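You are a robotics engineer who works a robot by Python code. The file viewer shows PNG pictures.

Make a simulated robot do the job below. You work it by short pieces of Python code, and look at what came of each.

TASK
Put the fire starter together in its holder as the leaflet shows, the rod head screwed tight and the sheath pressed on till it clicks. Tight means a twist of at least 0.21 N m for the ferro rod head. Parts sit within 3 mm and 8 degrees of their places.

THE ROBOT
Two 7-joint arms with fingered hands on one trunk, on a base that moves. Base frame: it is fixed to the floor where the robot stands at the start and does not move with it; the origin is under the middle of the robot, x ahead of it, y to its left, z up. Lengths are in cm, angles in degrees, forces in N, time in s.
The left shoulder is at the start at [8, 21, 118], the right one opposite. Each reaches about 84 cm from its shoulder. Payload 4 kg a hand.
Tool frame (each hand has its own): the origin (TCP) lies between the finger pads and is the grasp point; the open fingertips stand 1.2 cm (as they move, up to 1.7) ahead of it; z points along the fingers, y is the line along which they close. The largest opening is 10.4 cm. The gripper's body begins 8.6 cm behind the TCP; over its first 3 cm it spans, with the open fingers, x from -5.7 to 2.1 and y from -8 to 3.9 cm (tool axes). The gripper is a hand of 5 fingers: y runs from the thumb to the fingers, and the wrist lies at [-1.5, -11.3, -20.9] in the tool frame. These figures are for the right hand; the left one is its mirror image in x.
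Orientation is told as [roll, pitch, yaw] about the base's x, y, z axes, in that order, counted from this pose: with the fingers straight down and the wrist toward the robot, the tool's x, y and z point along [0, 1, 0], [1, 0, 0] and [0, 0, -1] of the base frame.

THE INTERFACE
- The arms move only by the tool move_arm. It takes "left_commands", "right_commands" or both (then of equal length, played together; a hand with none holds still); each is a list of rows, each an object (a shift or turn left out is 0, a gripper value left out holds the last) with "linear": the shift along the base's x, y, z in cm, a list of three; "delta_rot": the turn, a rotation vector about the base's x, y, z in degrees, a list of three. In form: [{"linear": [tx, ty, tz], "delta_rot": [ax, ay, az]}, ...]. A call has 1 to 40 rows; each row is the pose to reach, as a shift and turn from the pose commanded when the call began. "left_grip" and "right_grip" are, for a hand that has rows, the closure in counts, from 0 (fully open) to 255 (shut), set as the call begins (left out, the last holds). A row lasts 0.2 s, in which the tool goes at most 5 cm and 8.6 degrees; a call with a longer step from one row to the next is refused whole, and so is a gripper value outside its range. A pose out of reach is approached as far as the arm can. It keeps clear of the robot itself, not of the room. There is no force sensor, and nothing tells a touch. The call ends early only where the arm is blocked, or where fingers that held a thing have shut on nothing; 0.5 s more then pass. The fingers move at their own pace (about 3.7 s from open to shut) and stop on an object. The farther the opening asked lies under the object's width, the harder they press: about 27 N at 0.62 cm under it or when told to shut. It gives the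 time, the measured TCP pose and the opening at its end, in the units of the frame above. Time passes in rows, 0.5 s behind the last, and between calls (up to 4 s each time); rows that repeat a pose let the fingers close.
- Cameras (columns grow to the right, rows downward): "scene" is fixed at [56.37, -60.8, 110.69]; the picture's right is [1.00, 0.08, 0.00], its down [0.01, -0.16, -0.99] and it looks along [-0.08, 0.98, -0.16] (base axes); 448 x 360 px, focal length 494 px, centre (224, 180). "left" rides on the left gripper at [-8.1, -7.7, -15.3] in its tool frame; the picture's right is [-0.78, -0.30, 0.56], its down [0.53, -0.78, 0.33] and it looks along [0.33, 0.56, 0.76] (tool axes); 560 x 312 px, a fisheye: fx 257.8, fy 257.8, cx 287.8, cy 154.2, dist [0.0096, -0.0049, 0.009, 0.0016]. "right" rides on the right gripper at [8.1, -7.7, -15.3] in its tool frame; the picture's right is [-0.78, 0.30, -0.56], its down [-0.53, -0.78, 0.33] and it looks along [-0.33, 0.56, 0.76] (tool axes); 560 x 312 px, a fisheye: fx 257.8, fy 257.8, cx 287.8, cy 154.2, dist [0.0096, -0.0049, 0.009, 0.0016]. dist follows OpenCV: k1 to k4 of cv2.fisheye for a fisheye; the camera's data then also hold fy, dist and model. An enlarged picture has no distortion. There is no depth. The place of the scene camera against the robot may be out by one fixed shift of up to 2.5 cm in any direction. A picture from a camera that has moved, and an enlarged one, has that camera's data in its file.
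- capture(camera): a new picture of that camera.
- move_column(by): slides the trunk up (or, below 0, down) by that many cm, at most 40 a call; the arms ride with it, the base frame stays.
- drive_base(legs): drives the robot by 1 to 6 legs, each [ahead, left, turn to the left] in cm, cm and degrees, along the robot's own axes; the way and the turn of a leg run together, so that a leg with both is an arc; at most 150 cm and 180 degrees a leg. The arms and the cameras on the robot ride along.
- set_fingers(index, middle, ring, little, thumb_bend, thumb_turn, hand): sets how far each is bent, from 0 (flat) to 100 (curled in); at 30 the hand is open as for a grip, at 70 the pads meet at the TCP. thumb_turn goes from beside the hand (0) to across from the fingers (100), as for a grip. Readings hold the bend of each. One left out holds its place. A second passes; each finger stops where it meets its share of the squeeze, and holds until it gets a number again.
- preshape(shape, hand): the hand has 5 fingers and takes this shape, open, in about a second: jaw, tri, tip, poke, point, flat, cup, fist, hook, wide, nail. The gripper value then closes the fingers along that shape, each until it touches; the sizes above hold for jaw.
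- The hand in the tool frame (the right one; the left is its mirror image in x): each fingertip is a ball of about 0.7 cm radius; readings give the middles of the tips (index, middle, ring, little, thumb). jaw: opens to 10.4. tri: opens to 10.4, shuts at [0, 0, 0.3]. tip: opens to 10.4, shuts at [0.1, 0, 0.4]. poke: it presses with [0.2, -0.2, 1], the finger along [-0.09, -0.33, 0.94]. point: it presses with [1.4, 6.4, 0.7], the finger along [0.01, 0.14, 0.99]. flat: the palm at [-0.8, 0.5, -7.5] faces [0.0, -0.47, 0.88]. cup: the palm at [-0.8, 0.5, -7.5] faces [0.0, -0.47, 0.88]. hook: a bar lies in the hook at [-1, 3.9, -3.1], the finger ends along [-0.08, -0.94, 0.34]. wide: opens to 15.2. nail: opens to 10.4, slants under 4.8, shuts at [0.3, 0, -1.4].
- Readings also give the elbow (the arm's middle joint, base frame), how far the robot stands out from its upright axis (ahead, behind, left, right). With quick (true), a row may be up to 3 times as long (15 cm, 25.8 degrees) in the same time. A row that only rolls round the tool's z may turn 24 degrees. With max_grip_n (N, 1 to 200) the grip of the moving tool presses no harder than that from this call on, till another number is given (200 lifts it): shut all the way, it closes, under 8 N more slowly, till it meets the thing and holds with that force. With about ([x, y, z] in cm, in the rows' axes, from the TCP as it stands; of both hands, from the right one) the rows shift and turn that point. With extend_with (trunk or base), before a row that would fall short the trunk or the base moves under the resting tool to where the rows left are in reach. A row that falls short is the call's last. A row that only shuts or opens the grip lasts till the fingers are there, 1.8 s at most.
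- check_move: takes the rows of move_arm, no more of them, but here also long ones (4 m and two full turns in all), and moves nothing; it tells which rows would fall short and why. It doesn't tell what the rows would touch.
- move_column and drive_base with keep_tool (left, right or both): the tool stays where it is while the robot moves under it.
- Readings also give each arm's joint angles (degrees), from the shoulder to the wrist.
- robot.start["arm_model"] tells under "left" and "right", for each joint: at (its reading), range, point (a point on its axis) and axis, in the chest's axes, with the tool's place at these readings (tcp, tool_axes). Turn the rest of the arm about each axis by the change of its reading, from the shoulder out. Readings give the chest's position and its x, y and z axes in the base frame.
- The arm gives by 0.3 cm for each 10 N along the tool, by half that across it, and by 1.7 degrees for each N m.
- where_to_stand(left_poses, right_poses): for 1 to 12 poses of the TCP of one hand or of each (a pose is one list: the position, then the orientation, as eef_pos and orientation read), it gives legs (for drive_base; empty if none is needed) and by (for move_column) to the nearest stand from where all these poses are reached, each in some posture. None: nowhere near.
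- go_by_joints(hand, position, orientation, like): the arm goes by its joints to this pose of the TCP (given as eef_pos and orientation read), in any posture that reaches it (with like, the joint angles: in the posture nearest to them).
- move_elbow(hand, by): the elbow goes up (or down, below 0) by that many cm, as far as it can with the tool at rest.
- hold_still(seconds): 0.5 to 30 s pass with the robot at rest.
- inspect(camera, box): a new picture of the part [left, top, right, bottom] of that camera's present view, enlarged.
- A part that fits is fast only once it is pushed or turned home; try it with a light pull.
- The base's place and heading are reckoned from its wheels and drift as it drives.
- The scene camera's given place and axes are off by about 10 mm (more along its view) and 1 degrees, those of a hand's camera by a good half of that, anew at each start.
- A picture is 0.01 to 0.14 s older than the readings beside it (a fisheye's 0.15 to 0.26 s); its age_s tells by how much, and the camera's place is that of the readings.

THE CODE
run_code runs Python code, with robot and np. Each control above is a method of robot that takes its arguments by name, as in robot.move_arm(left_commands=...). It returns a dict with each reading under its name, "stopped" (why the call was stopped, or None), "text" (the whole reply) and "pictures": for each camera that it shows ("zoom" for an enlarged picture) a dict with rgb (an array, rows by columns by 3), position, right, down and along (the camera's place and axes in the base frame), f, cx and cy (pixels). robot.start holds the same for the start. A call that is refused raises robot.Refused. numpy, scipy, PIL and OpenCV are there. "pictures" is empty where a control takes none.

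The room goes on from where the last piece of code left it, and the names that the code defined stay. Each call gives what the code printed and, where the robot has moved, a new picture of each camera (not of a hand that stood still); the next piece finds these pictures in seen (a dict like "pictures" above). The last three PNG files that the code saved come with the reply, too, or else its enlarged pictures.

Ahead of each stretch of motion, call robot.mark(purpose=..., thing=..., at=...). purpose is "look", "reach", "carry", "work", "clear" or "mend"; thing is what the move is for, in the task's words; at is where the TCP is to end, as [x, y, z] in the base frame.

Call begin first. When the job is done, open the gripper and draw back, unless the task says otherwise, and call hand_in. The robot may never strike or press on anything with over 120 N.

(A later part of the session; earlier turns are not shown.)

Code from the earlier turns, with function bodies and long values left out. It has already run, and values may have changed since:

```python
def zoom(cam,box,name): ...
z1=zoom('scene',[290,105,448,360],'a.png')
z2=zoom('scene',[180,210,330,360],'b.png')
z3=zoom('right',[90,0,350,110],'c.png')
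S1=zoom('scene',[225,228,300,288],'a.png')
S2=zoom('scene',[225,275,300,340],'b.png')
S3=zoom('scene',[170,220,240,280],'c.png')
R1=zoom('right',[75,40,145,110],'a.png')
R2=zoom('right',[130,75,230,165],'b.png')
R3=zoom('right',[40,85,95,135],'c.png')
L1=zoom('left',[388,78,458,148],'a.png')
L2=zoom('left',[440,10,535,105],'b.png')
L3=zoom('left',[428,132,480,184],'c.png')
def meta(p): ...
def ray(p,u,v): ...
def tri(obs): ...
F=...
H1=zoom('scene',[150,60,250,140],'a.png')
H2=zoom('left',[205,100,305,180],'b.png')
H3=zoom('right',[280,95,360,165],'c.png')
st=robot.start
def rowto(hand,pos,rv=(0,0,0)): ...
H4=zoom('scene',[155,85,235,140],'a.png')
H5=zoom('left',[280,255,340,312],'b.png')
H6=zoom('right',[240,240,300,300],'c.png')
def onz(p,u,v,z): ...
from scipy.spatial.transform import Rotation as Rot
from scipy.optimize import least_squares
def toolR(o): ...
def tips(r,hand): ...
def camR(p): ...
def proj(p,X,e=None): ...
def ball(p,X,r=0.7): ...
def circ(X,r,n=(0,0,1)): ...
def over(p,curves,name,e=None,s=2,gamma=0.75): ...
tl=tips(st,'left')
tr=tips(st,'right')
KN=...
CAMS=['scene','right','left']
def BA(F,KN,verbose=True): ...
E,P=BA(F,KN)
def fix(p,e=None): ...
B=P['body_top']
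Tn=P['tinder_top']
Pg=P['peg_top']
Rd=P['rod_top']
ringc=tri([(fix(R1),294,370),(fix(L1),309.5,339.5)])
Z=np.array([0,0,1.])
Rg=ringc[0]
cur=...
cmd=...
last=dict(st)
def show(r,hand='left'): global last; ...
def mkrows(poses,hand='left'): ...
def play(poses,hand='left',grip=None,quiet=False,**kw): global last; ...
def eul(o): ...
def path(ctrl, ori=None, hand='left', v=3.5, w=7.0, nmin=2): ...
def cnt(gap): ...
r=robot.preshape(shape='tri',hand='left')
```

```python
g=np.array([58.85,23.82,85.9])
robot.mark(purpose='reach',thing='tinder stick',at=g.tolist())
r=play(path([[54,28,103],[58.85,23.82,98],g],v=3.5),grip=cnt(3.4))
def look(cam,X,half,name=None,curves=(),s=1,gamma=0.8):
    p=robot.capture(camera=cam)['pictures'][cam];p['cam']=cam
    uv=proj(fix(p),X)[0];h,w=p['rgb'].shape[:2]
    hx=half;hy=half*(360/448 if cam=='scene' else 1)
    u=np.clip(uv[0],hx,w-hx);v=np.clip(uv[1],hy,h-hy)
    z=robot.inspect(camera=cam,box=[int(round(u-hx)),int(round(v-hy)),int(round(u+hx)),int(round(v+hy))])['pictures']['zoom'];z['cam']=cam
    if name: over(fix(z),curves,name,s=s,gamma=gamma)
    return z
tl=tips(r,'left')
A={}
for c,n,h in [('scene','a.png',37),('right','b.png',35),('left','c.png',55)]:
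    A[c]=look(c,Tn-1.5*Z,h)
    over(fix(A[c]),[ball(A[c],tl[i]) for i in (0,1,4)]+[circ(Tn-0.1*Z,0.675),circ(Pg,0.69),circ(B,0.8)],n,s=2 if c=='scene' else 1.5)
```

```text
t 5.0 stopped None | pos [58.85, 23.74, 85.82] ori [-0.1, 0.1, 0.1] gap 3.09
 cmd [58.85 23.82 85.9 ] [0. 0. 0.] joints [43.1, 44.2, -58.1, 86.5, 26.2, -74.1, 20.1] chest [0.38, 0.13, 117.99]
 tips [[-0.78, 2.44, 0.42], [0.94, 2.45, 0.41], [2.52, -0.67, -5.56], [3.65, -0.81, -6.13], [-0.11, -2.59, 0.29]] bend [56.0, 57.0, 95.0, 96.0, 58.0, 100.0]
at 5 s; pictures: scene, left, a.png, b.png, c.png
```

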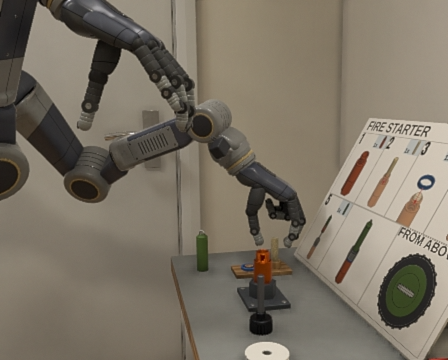

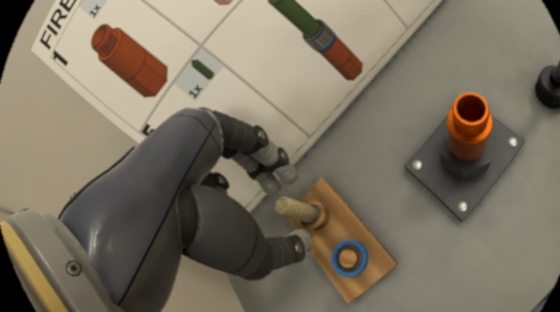

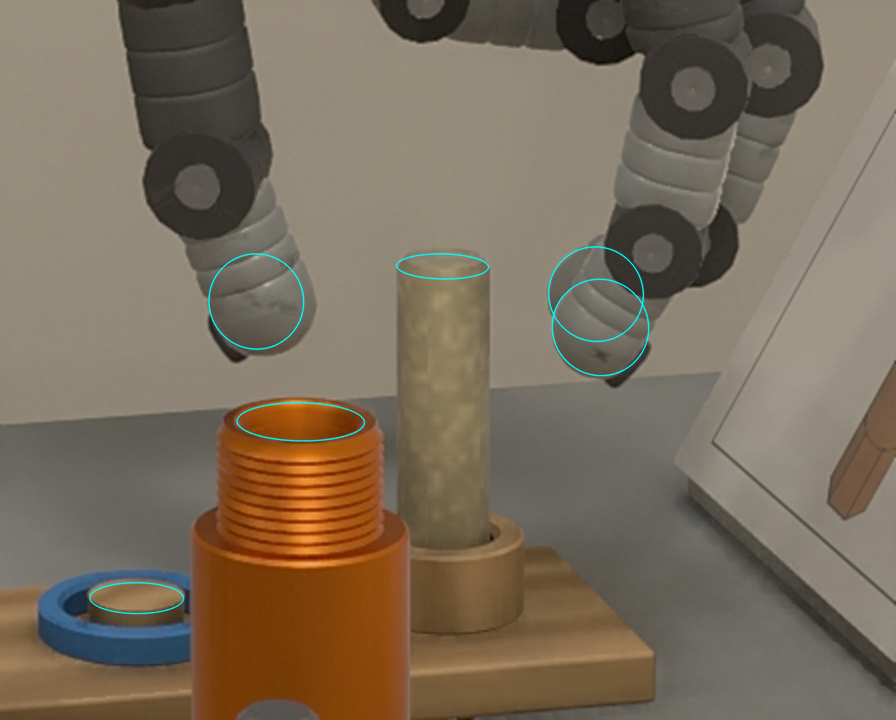

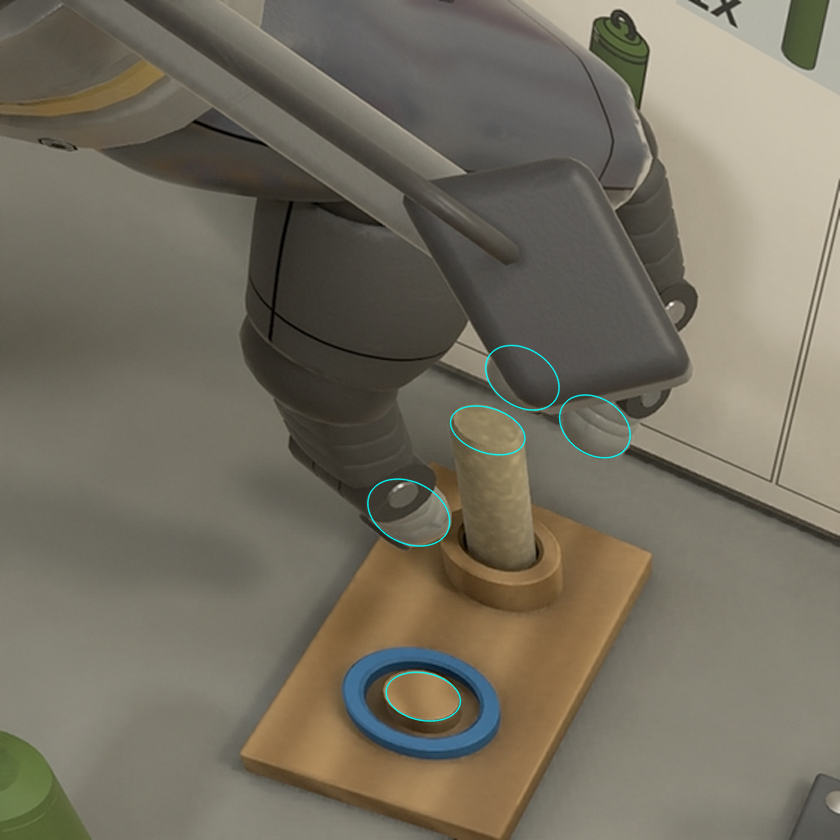

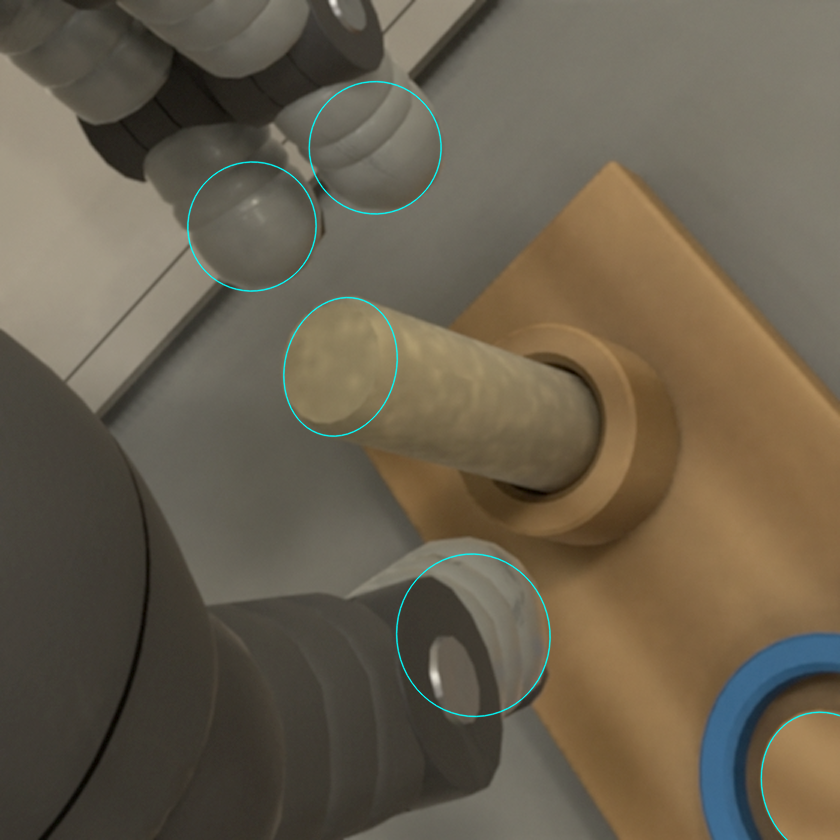

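```python
LB1=look('left',B-1*Z,45);LR1=look('left',Pg,35)
robot.mark(purpose='reach',thing='tinder stick',at=g.tolist())
r=play([tuple(cmd['left'])],grip=255,max_grip_n=8)
tl=tips(r,'left')
for c,n,h in [('scene','a.png',37),('left','b.png',55)]:
    A[c]=look(c,Tn-1.5*Z,h)
    over(fix(A[c]),[ball(A[c],tl[i]) for i in (0,1,4)]+[circ(Tn-0.1*Z,0.675),circ(Pg,0.69),circ(B,0.8)],n,s=2 if c=='scene' else 1.5)
over(fix(LB1),[circ(B,0.8),circ(B-1.45*Z,1.37)],'c.png',s=1.5)
```

```text
t 6.8 stopped None | pos [58.85, 23.72, 85.79] ori [-0.1, 0.1, 0.1] gap 0.41
 cmd [58.85 23.82 85.9 ] [0. 0. 0.] joints [43.2, 44.2, -58.1, 86.6, 26.1, -74.1, 20.1] chest [0.4, 0.13, 117.99]
 tips [[-0.95, 0.73, 0.43], [0.89, 0.99, 0.44], [2.54, -0.69, -5.98], [3.58, -0.79, -6.63], [0.01, -1.16, 0.23]] bend [69.0, 68.0, 98.0, 100.0, 67.0, 100.0]
at 7 s; pictures: scene, left, a.png, b.png, c.png
```

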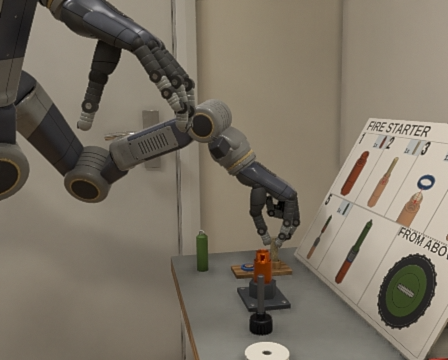

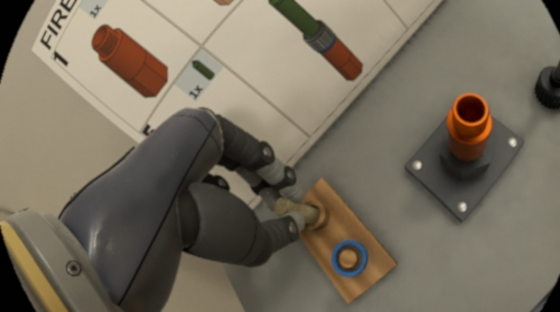

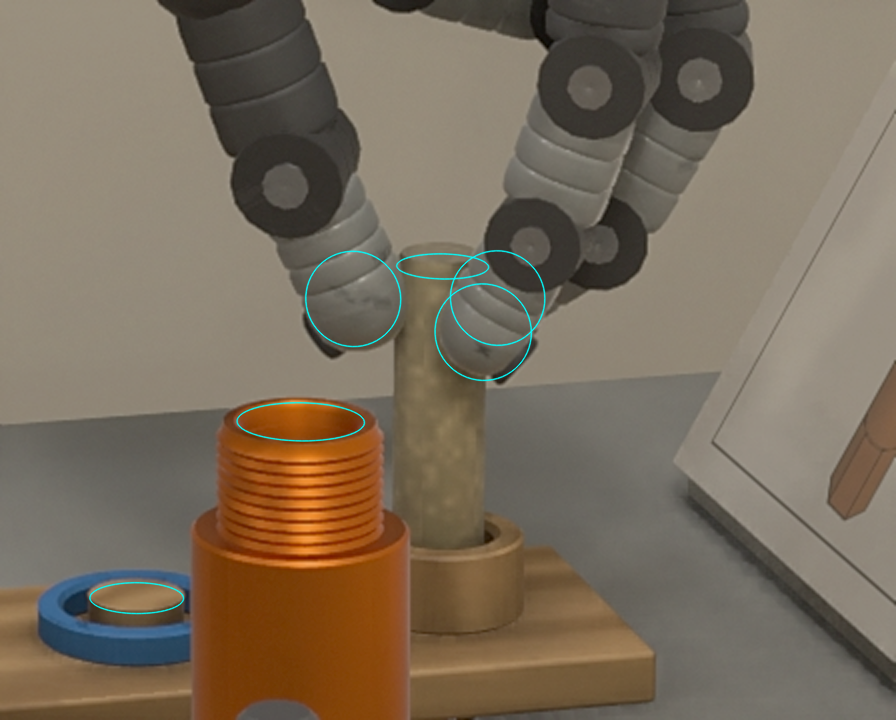

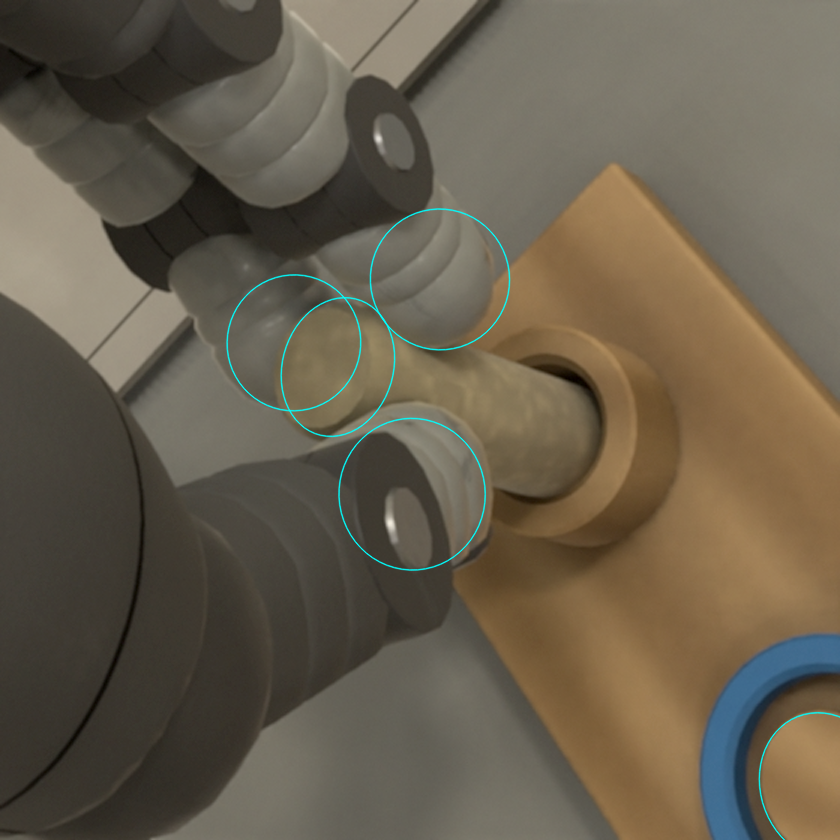

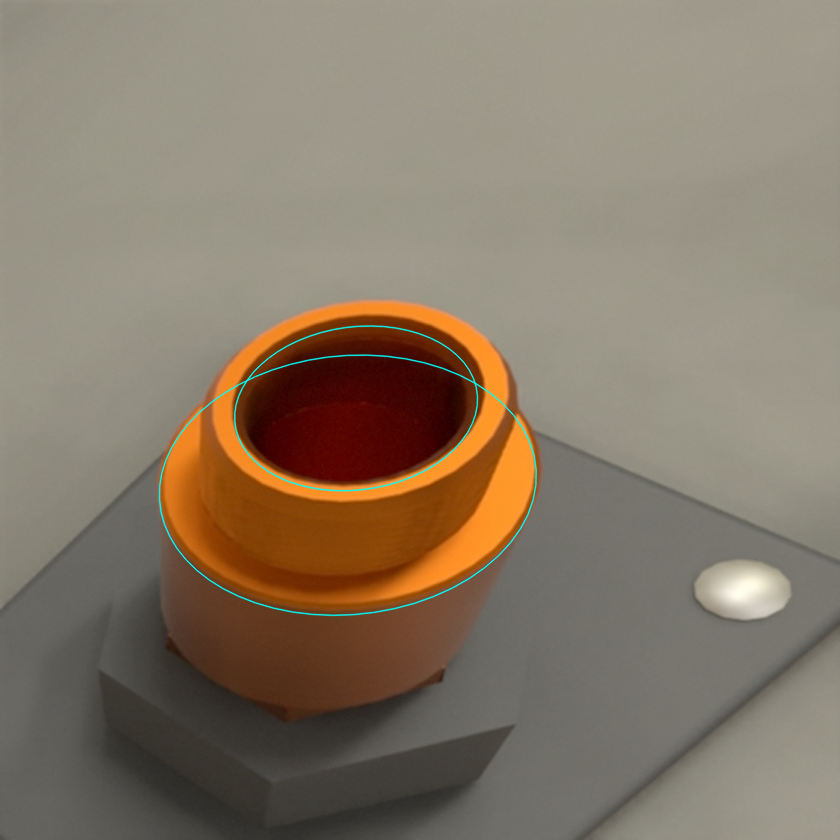

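```python
h=np.array([56.88,10.76,94.0])
robot.mark(purpose='carry',thing='tinder stick',at=[56.88,10.76,89.3])
ps=path([[*g[:2],92],[*g[:2],97],[*h[:2],98],h],v=3.0)
print(np.array([p for p,_ in ps]))
r=play(ps)
for c,n,hh in [('scene','a.png',37),('left','b.png',55),('right','c.png',35)]:
    A[c]=look(c,B+2.5*Z,hh)
    over(fix(A[c]),[circ(B,0.8),circ(B+1.2*Z,0.675),circ(B+6.5*Z,0.675)],n,s=2 if c=='scene' else 1.5)
```

```text
[[58.85  23.82  86.39 ]
 [58.847 23.798 87.734]
 [58.818 23.608 89.731]
 [58.705 22.858 92.084]
 [58.445 21.137 94.21 ]
 [58.073 18.669 95.584]
 [57.671 16.005 96.179]
 [57.302 13.557 96.119]
 [57.02  11.689 95.478]
 [56.892 10.837 94.482]
 [56.88  10.76  94.   ]]
t 9.4 stopped None | pos [56.69, 10.62, 94.17] ori [-0.1, 0.2, 0.1] gap 0.36
 cmd [56.88 10.76 94.  ] [0. 0. 0.] joints [24.1, 54.7, -57.1, 93.3, 24.6, -91.6, 41.0] chest [0.32, 0.05, 118.07]
 tips [[-0.95, 0.73, 0.43], [0.88, 0.85, 0.29], [2.52, -0.46, -6.6], [3.74, -0.47, -7.12], [0.01, -1.16, 0.23]] bend [69.0, 68.0, 100.0, 100.0, 67.0, 100.0]
at 9 s; pictures: scene, left, a.png, b.png, c.png
```

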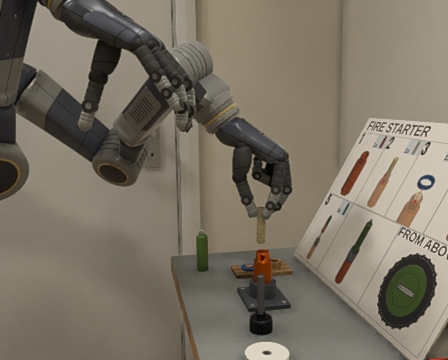

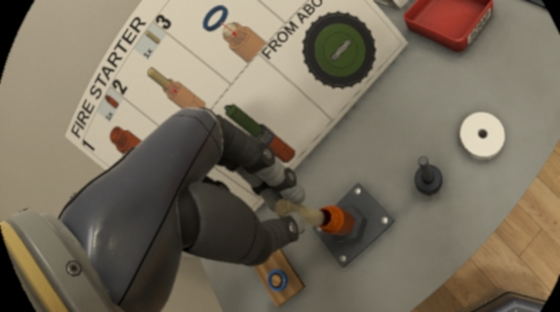

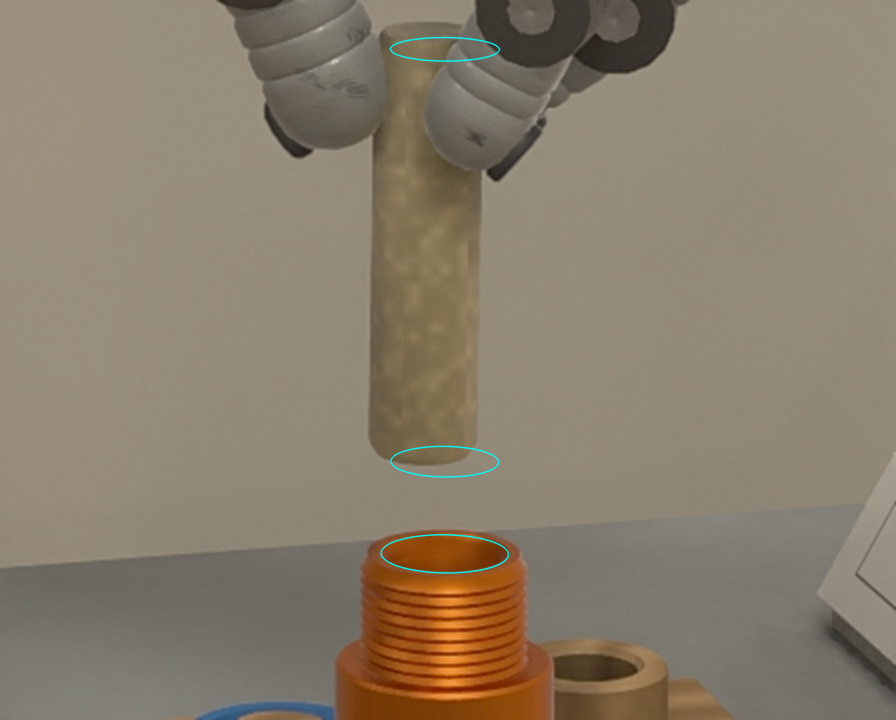

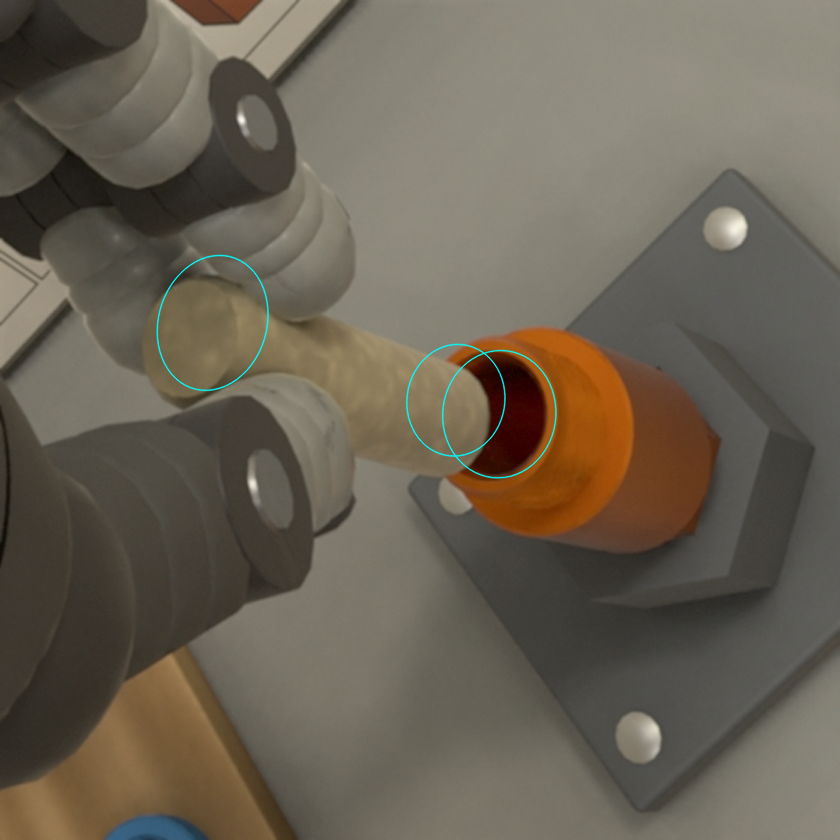

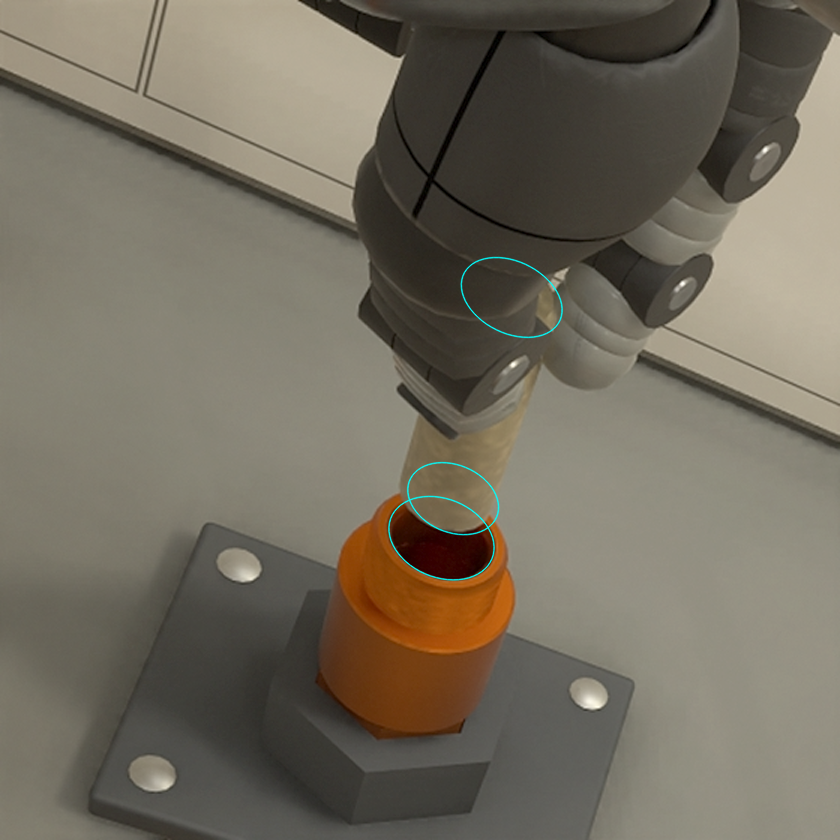

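```python
def fitcyl(obs,r,z0,x0=None,tiltsig=10):
    # obs: (fixed picture,u,v) on the silhouette; returns axis point at height z0, and lean (deg) in x and y
    rs=[ray(*o[:3]) for o in obs];rr=[o[3] if len(o)>3 else r for o in obs]
    def res(x):
        c=np.array([x[0],x[1],z0]);a=np.array([np.tan(np.radians(x[2])),np.tan(np.radians(x[3])),1])
        out=[]
        for (o,d),q in zip(rs,rr):
            n=np.cross(d,a);n/=np.linalg.norm(n);out.append((abs((c-o)@n)-q-x[4])/0.02)
        return np.r_[out,x[2]/tiltsig,x[3]/tiltsig,x[4]/0.1]
    s=least_squares(res,[*(B[:2] if x0 is None else x0),0,0,0]);sd=np.sqrt(np.diag(np.linalg.inv(s.jac.T@s.jac)))
    print('axis',s.x,'sd',sd,'res',np.round(s.fun*0.02,2));return s.x
def pts(p,s,L,r=None): 
    q=fix(p);return [(q,u/s,v/s)+(() if r is None else (r,)) for u,v in L]
x=fitcyl(pts(A['scene'],2,[(369,430),(478,430),(373,180),(482,190)])+pts(A['left'],1.5,[(330,318),(460,366),(360,461),(440,474)])+pts(A['right'],1.5,[(415,425),(401,478),(535,385),(498,490)]),0.675,89.1)
print(B)
r=robot.capture(camera='scene');print(r['text'])
for c,n,hh in [('scene','a.png',37),('left','b.png',35),('right','c.png',25)]:
    A[c]=look(c,B+1.5*Z,hh)
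    over(fix(A[c]),[circ(B,0.8),circ([x[0],x[1],89.25],0.675)],n,s=2 if c=='scene' else 1.5)
```

```text
axis [56.722 10.796  0.7   -0.147  0.002] sd [0.014 0.016 0.338 0.44  0.006] res [-0.01  0.02 -0.02  0.03 -0.05 -0.04  0.07 -0.02 -0.01 -0.02  0.05  0.02  0.   -0.    0.  ]
[57.008 10.752 87.709]
taken
at 9 s; pictures: a.png, b.png, c.png
```

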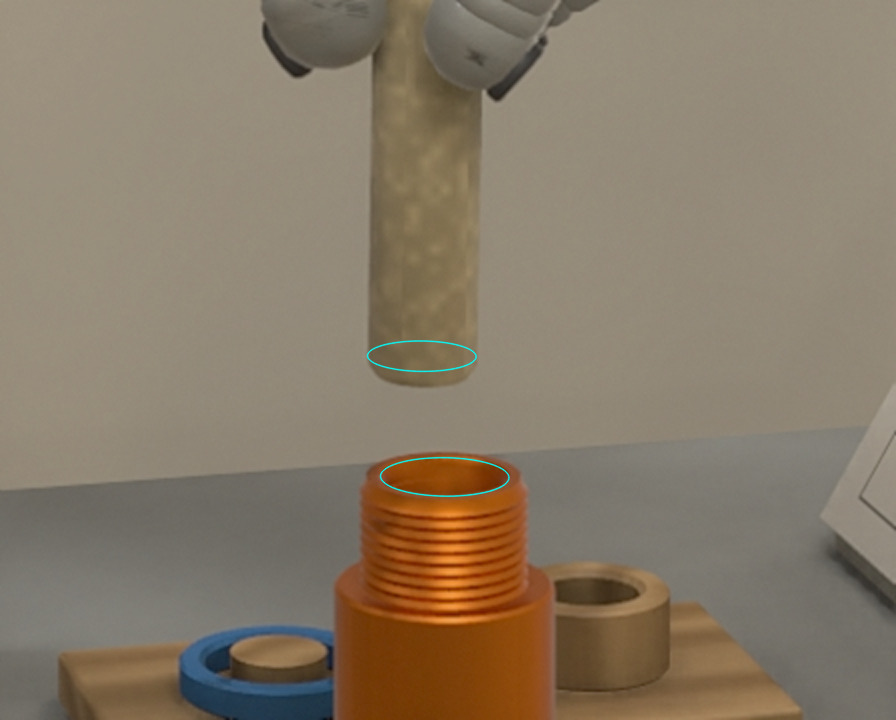

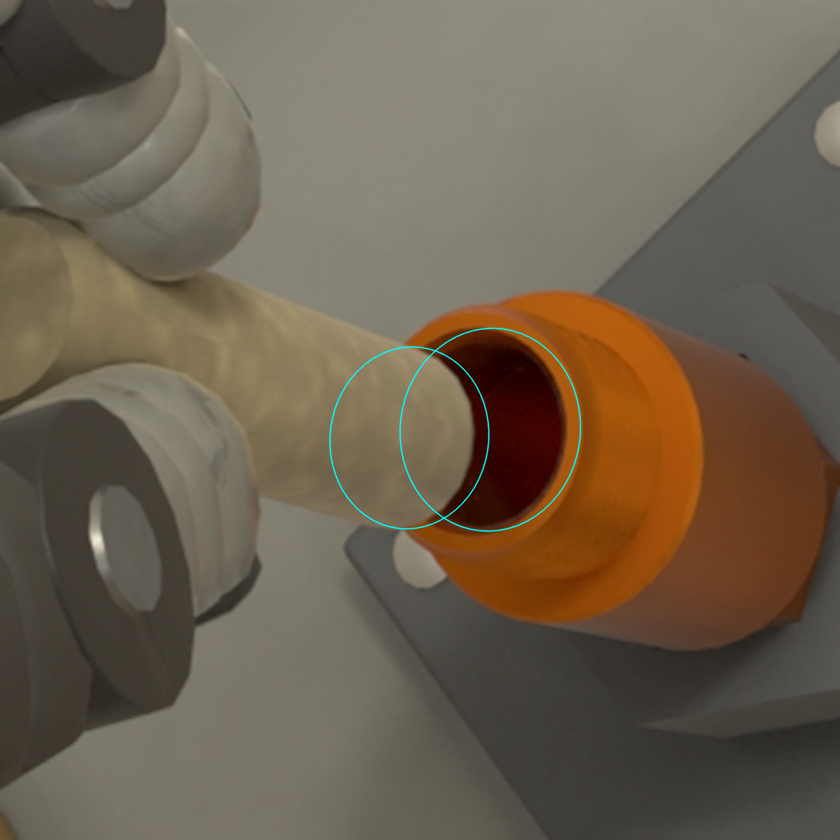

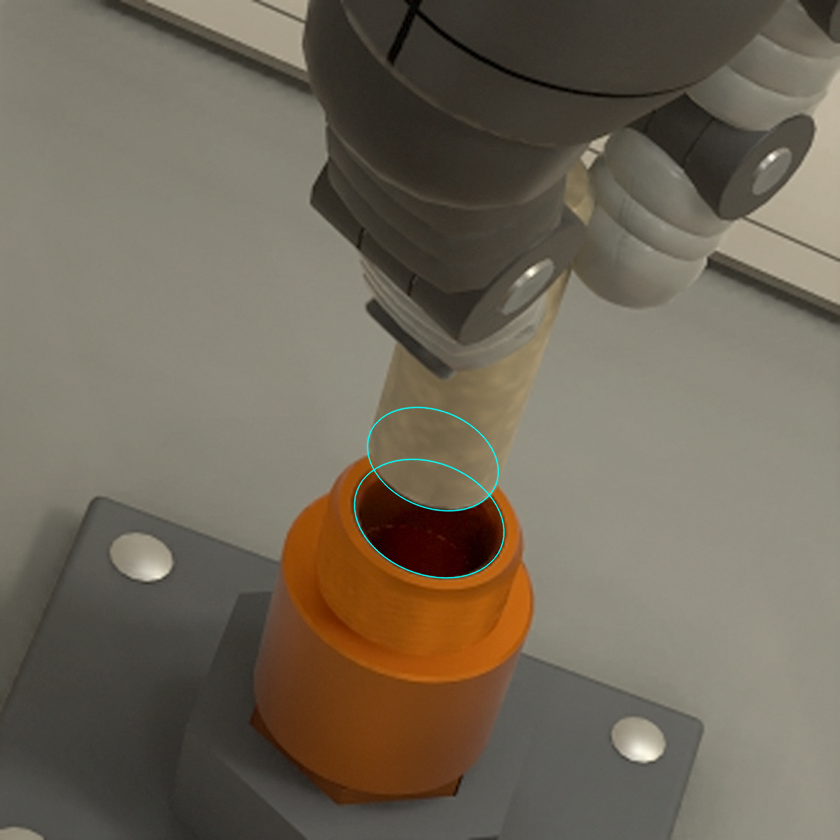

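```python
r=play(path([[57.12,10.76,93.7],[57.12,10.76,92.65]],v=0.8))
for c,n,hh in [('scene','a.png',37),('left','b.png',35),('right','c.png',25)]:
    A[c]=look(c,B+1.0*Z,hh)
    over(fix(A[c]),[circ(B,0.8),circ(B+1.5*Z,0.675)],n,s=2 if c=='scene' else 1.5)
```

```text
t 10.3 stopped None | pos [57.0, 10.48, 92.71] ori [-0.1, 0.2, 0.1] gap 0.36
 cmd [57.12 10.76 92.65] [0. 0. 0.] joints [24.4, 53.2, -57.8, 92.2, 23.3, -89.4, 40.7] chest [0.32, 0.04, 118.07]
 tips [[-0.95, 0.73, 0.43], [0.88, 0.85, 0.29], [2.52, -0.46, -6.6], [3.74, -0.47, -7.12], [0.01, -1.16, 0.23]] bend [69.0, 68.0, 100.0, 100.0, 67.0, 100.0]
at 10 s; pictures: scene, left, a.png, b.png, c.png
```

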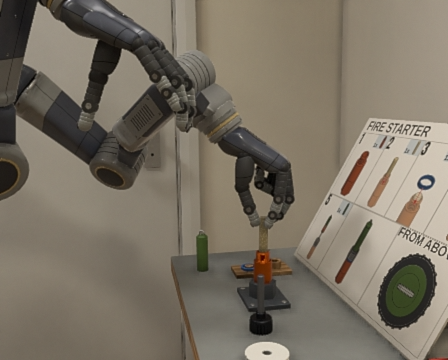

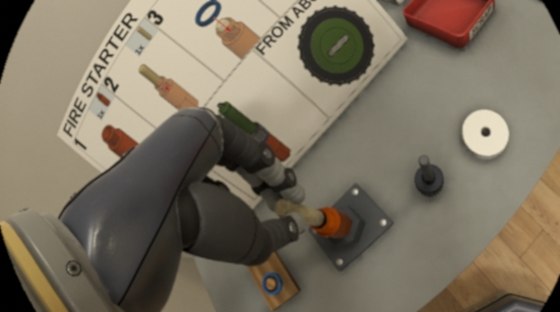

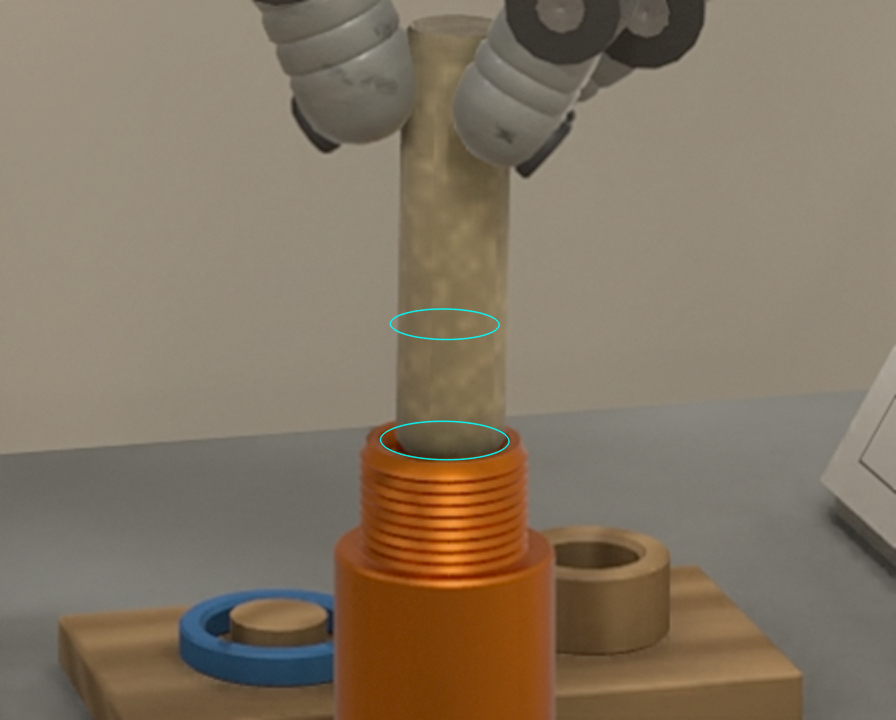

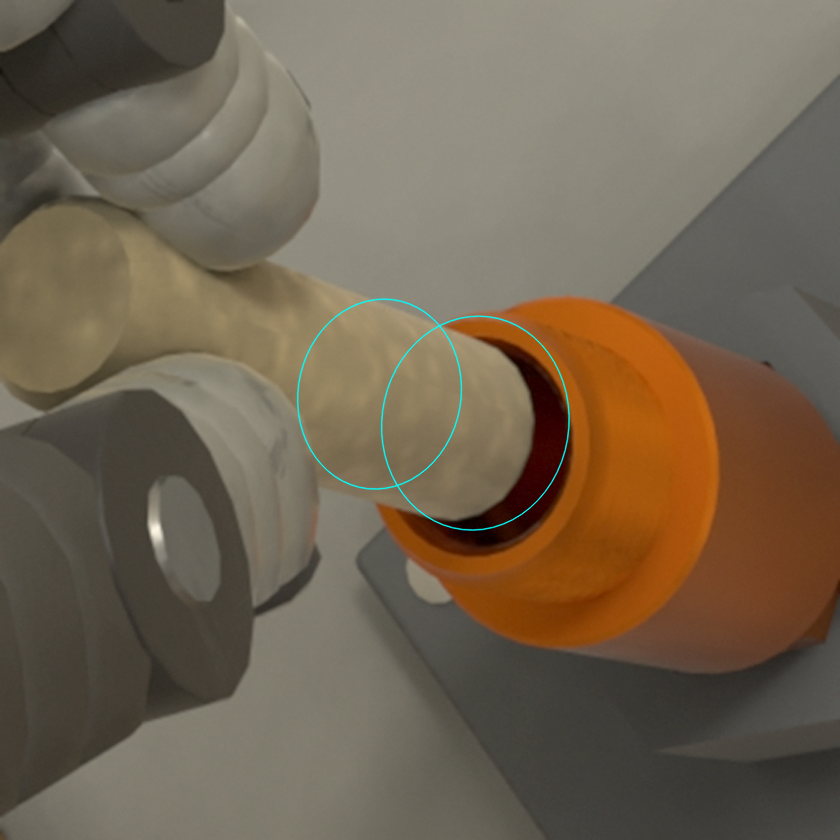

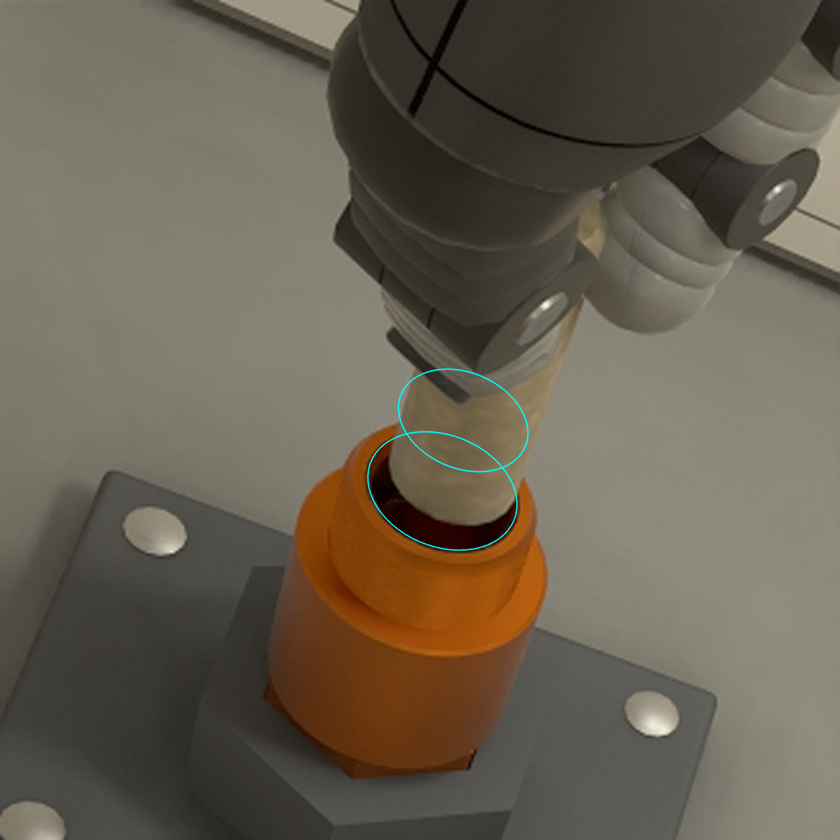

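```python
r=play(path([[57.04,10.76,92.0],[57.02,10.76,89.3]],v=1.2))
for c,n,hh in [('scene','a.png',37),('left','b.png',45)]:
    A[c]=look(c,B+1.0*Z,hh)
    over(fix(A[c]),[],n,s=1.5)
```

```text
t 11.7 stopped None | pos [57.01, 10.68, 89.32] ori [-0.1, 0.2, 0.1] gap 0.36
 cmd [57.02 10.76 89.3 ] [0. 0. 0.] joints [26.1, 49.4, -61.1, 91.1, 20.7, -84.7, 41.1] chest [0.32, 0.04, 118.07]
 tips [[-0.95, 0.73, 0.43], [0.88, 0.85, 0.29], [2.52, -0.46, -6.6], [3.74, -0.47, -7.12], [0.01, -1.16, 0.23]] bend [69.0, 68.0, 100.0, 100.0, 67.0, 100.0]
at 12 s; pictures: scene, left, a.png, b.png
```

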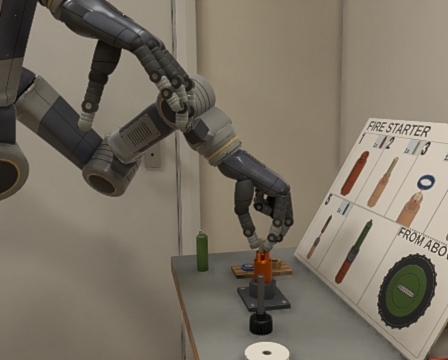

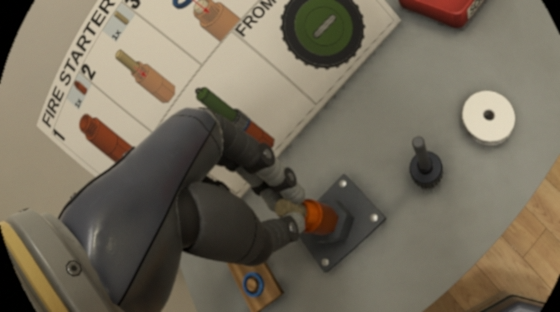

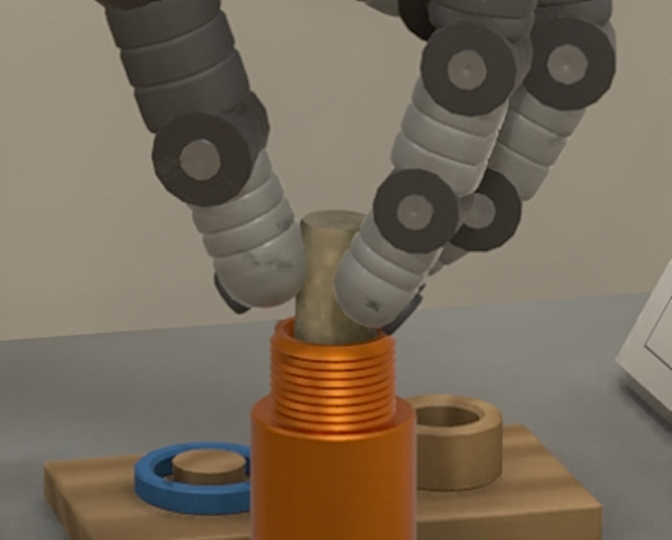

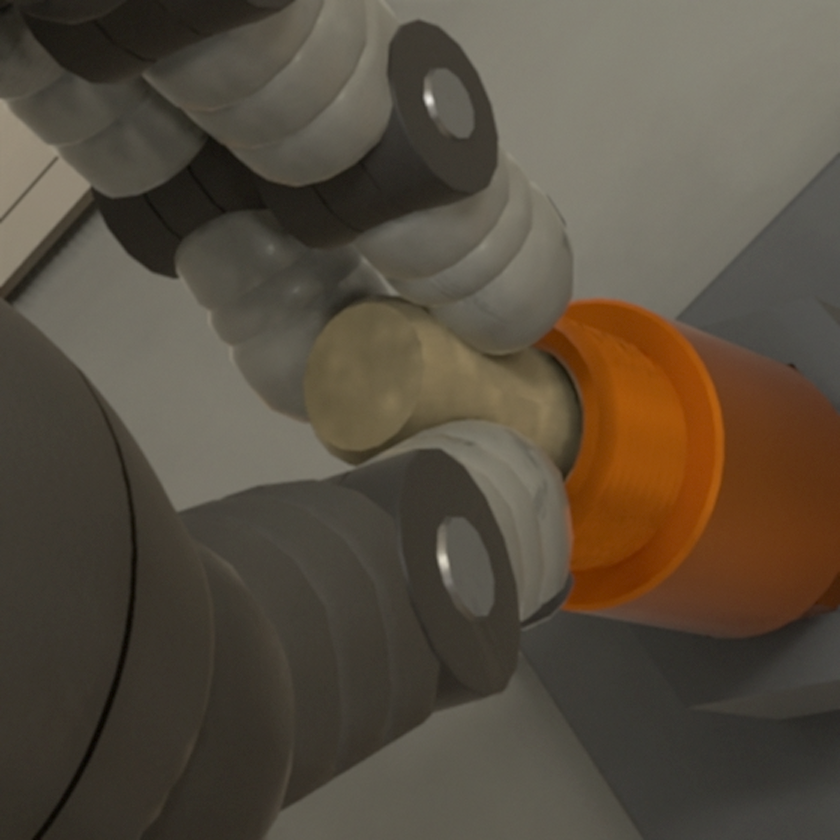

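```python
robot.mark(purpose='clear',thing='tinder stick',at=[57.0,10.8,89.3])
r=play([tuple(cmd['left'])],grip=cnt(3.0))
robot.mark(purpose='reach',thing='seal ring',at=[54.45,22.54,81.15])
r=play(path([[57.0,10.8,94],[55.0,20,94],[54.45,22.54,90.5]],ori=[0,0,-15],v=3.2),grip=cnt(7))
r=robot.preshape(shape='nail',hand='left');show(r)
A['scene']=look('scene',B+1.0*Z,50,'a.png',s=2)
A['right']=look('right',B,25,'b.png',s=1)
```

```text
t 13.2 stopped None | pos [57.0, 10.66, 89.34] ori [-0.1, 0.1, 0.1] gap 3.06
 cmd [57.02 10.76 89.3 ] [0. 0. 0.] joints [26.1, 49.4, -61.1, 91.1, 20.7, -84.7, 41.1] chest [0.32, 0.04, 118.07]
 tips [[-0.83, 2.24, 0.42], [0.94, 2.29, 0.29], [2.46, -0.68, -5.83], [3.53, -0.93, -6.25], [0.01, -2.4, 0.3]] bend [58.0, 58.0, 97.0, 97.0, 59.0, 100.0]
t 15.1 stopped None | pos [54.48, 22.36, 90.48] ori [0.0, 0.1, -15.0] gap 6.96
 cmd [54.45 22.54 90.5 ] [  0.   0. -15.] joints [49.5, 46.1, -58.4, 97.3, 39.0, -80.9, 7.0] chest [0.3, 0.08, 118.03]
 tips [[-0.83, 4.24, 0.48], [0.89, 4.22, 0.29], [2.46, -0.66, -5.61], [3.53, -0.93, -6.25], [-0.03, -4.28, 0.27]] bend [43.0, 43.0, 95.0, 96.0, 43.0, 99.0]
t 16.0 stopped None | pos [54.5, 22.33, 90.53] ori [-0.1, 0.1, -14.9] gap 9.04
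 cmd [54.45 22.54 90.5 ] [  0.   0. -15.] joints [49.4, 46.2, -58.3, 97.3, 39.0, -80.9, 7.2] chest [0.29, 0.09, 118.03]
 tips [[-0.09, 5.71, 0.28], [0.9, -0.3, -4.55], [2.46, -0.66, -5.61], [3.53, -0.93, -6.25], [0.0, -5.96, 0.06]] bend [32.0, 92.0, 95.0, 96.0, 35.0, 98.0]
at 18 s; pictures: scene, left, a.png, b.png
```

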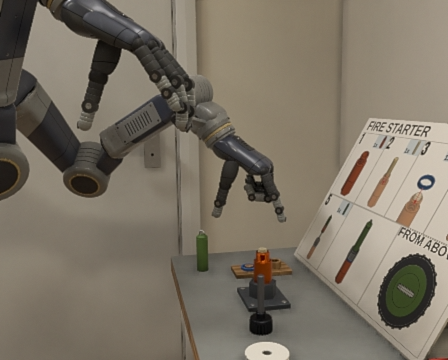

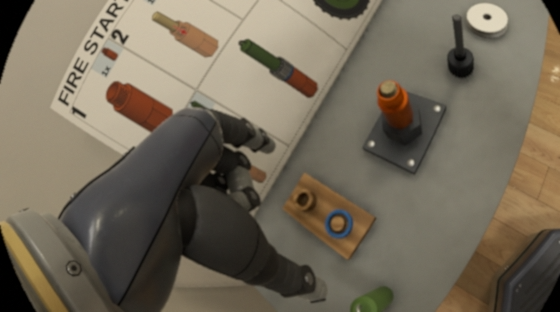

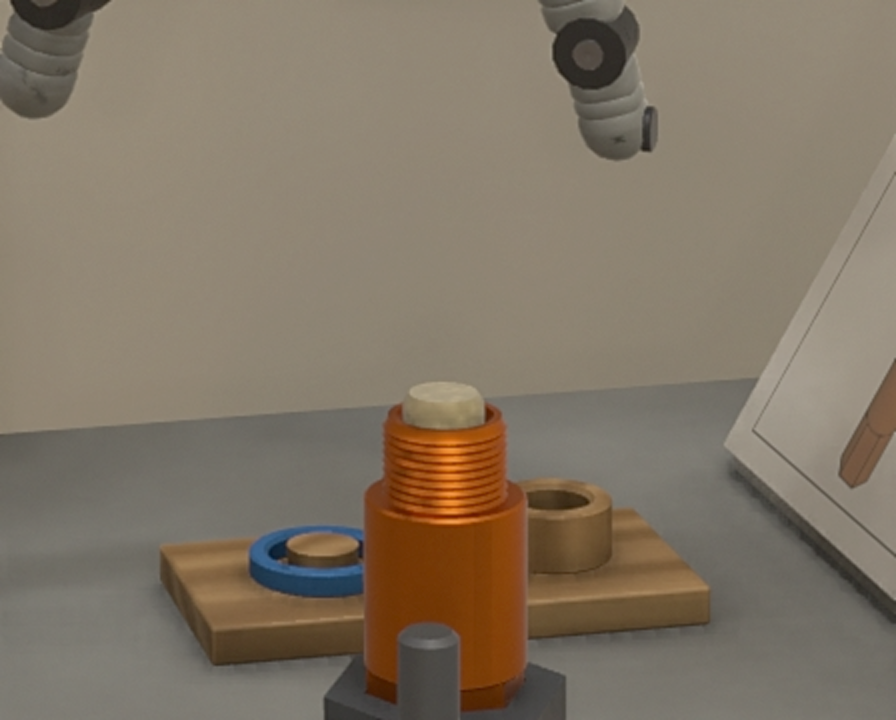

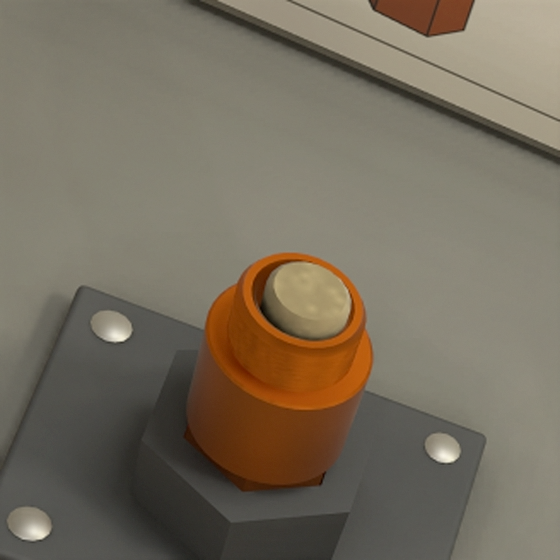

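```python
robot.mark(purpose='reach',thing='seal ring',at=[54.45,22.7,81.0])
r=play(path([[54.5,22.75,82.8]],v=1.4),grip=cnt(3.9))
tl=tips(r,'left');print(tl[[0,4]],tl[[0,4]].mean(0))
for c,n,hh in [('scene','a.png',37),('left','b.png',60),('right','c.png',30)]:
    A[c]=look(c,Rg+1.0*Z,hh)
    over(fix(A[c]),[ball(A[c],tl[i]) for i in (0,4)]+[circ(Rg,1.42),circ(Rg,1.05)],n,s=2 if c=='scene' else 1.5)
```

```text
t 20.5 stopped None | pos [54.33, 22.59, 82.89] ori [-0.1, 0.2, -14.9] gap 3.97
 cmd [54.5  22.75 82.8 ] [  0.   0. -15.] joints [53.4, 36.9, -63.9, 92.3, 33.3, -70.2, 1.6] chest [0.28, 0.08, 118.12]
 tips [[-0.23, 2.58, -1.36], [0.89, -0.38, -4.69], [2.53, -0.72, -5.46], [3.62, -0.77, -6.08], [-0.04, -2.73, -1.49]] bend [65.0, 93.0, 95.0, 96.0, 43.0, 100.0]
[[56.769 21.705 84.241]
 [51.687 23.254 84.39 ]] [54.228 22.48  84.315]
at 20 s; pictures: scene, left, a.png, b.png, c.png
```

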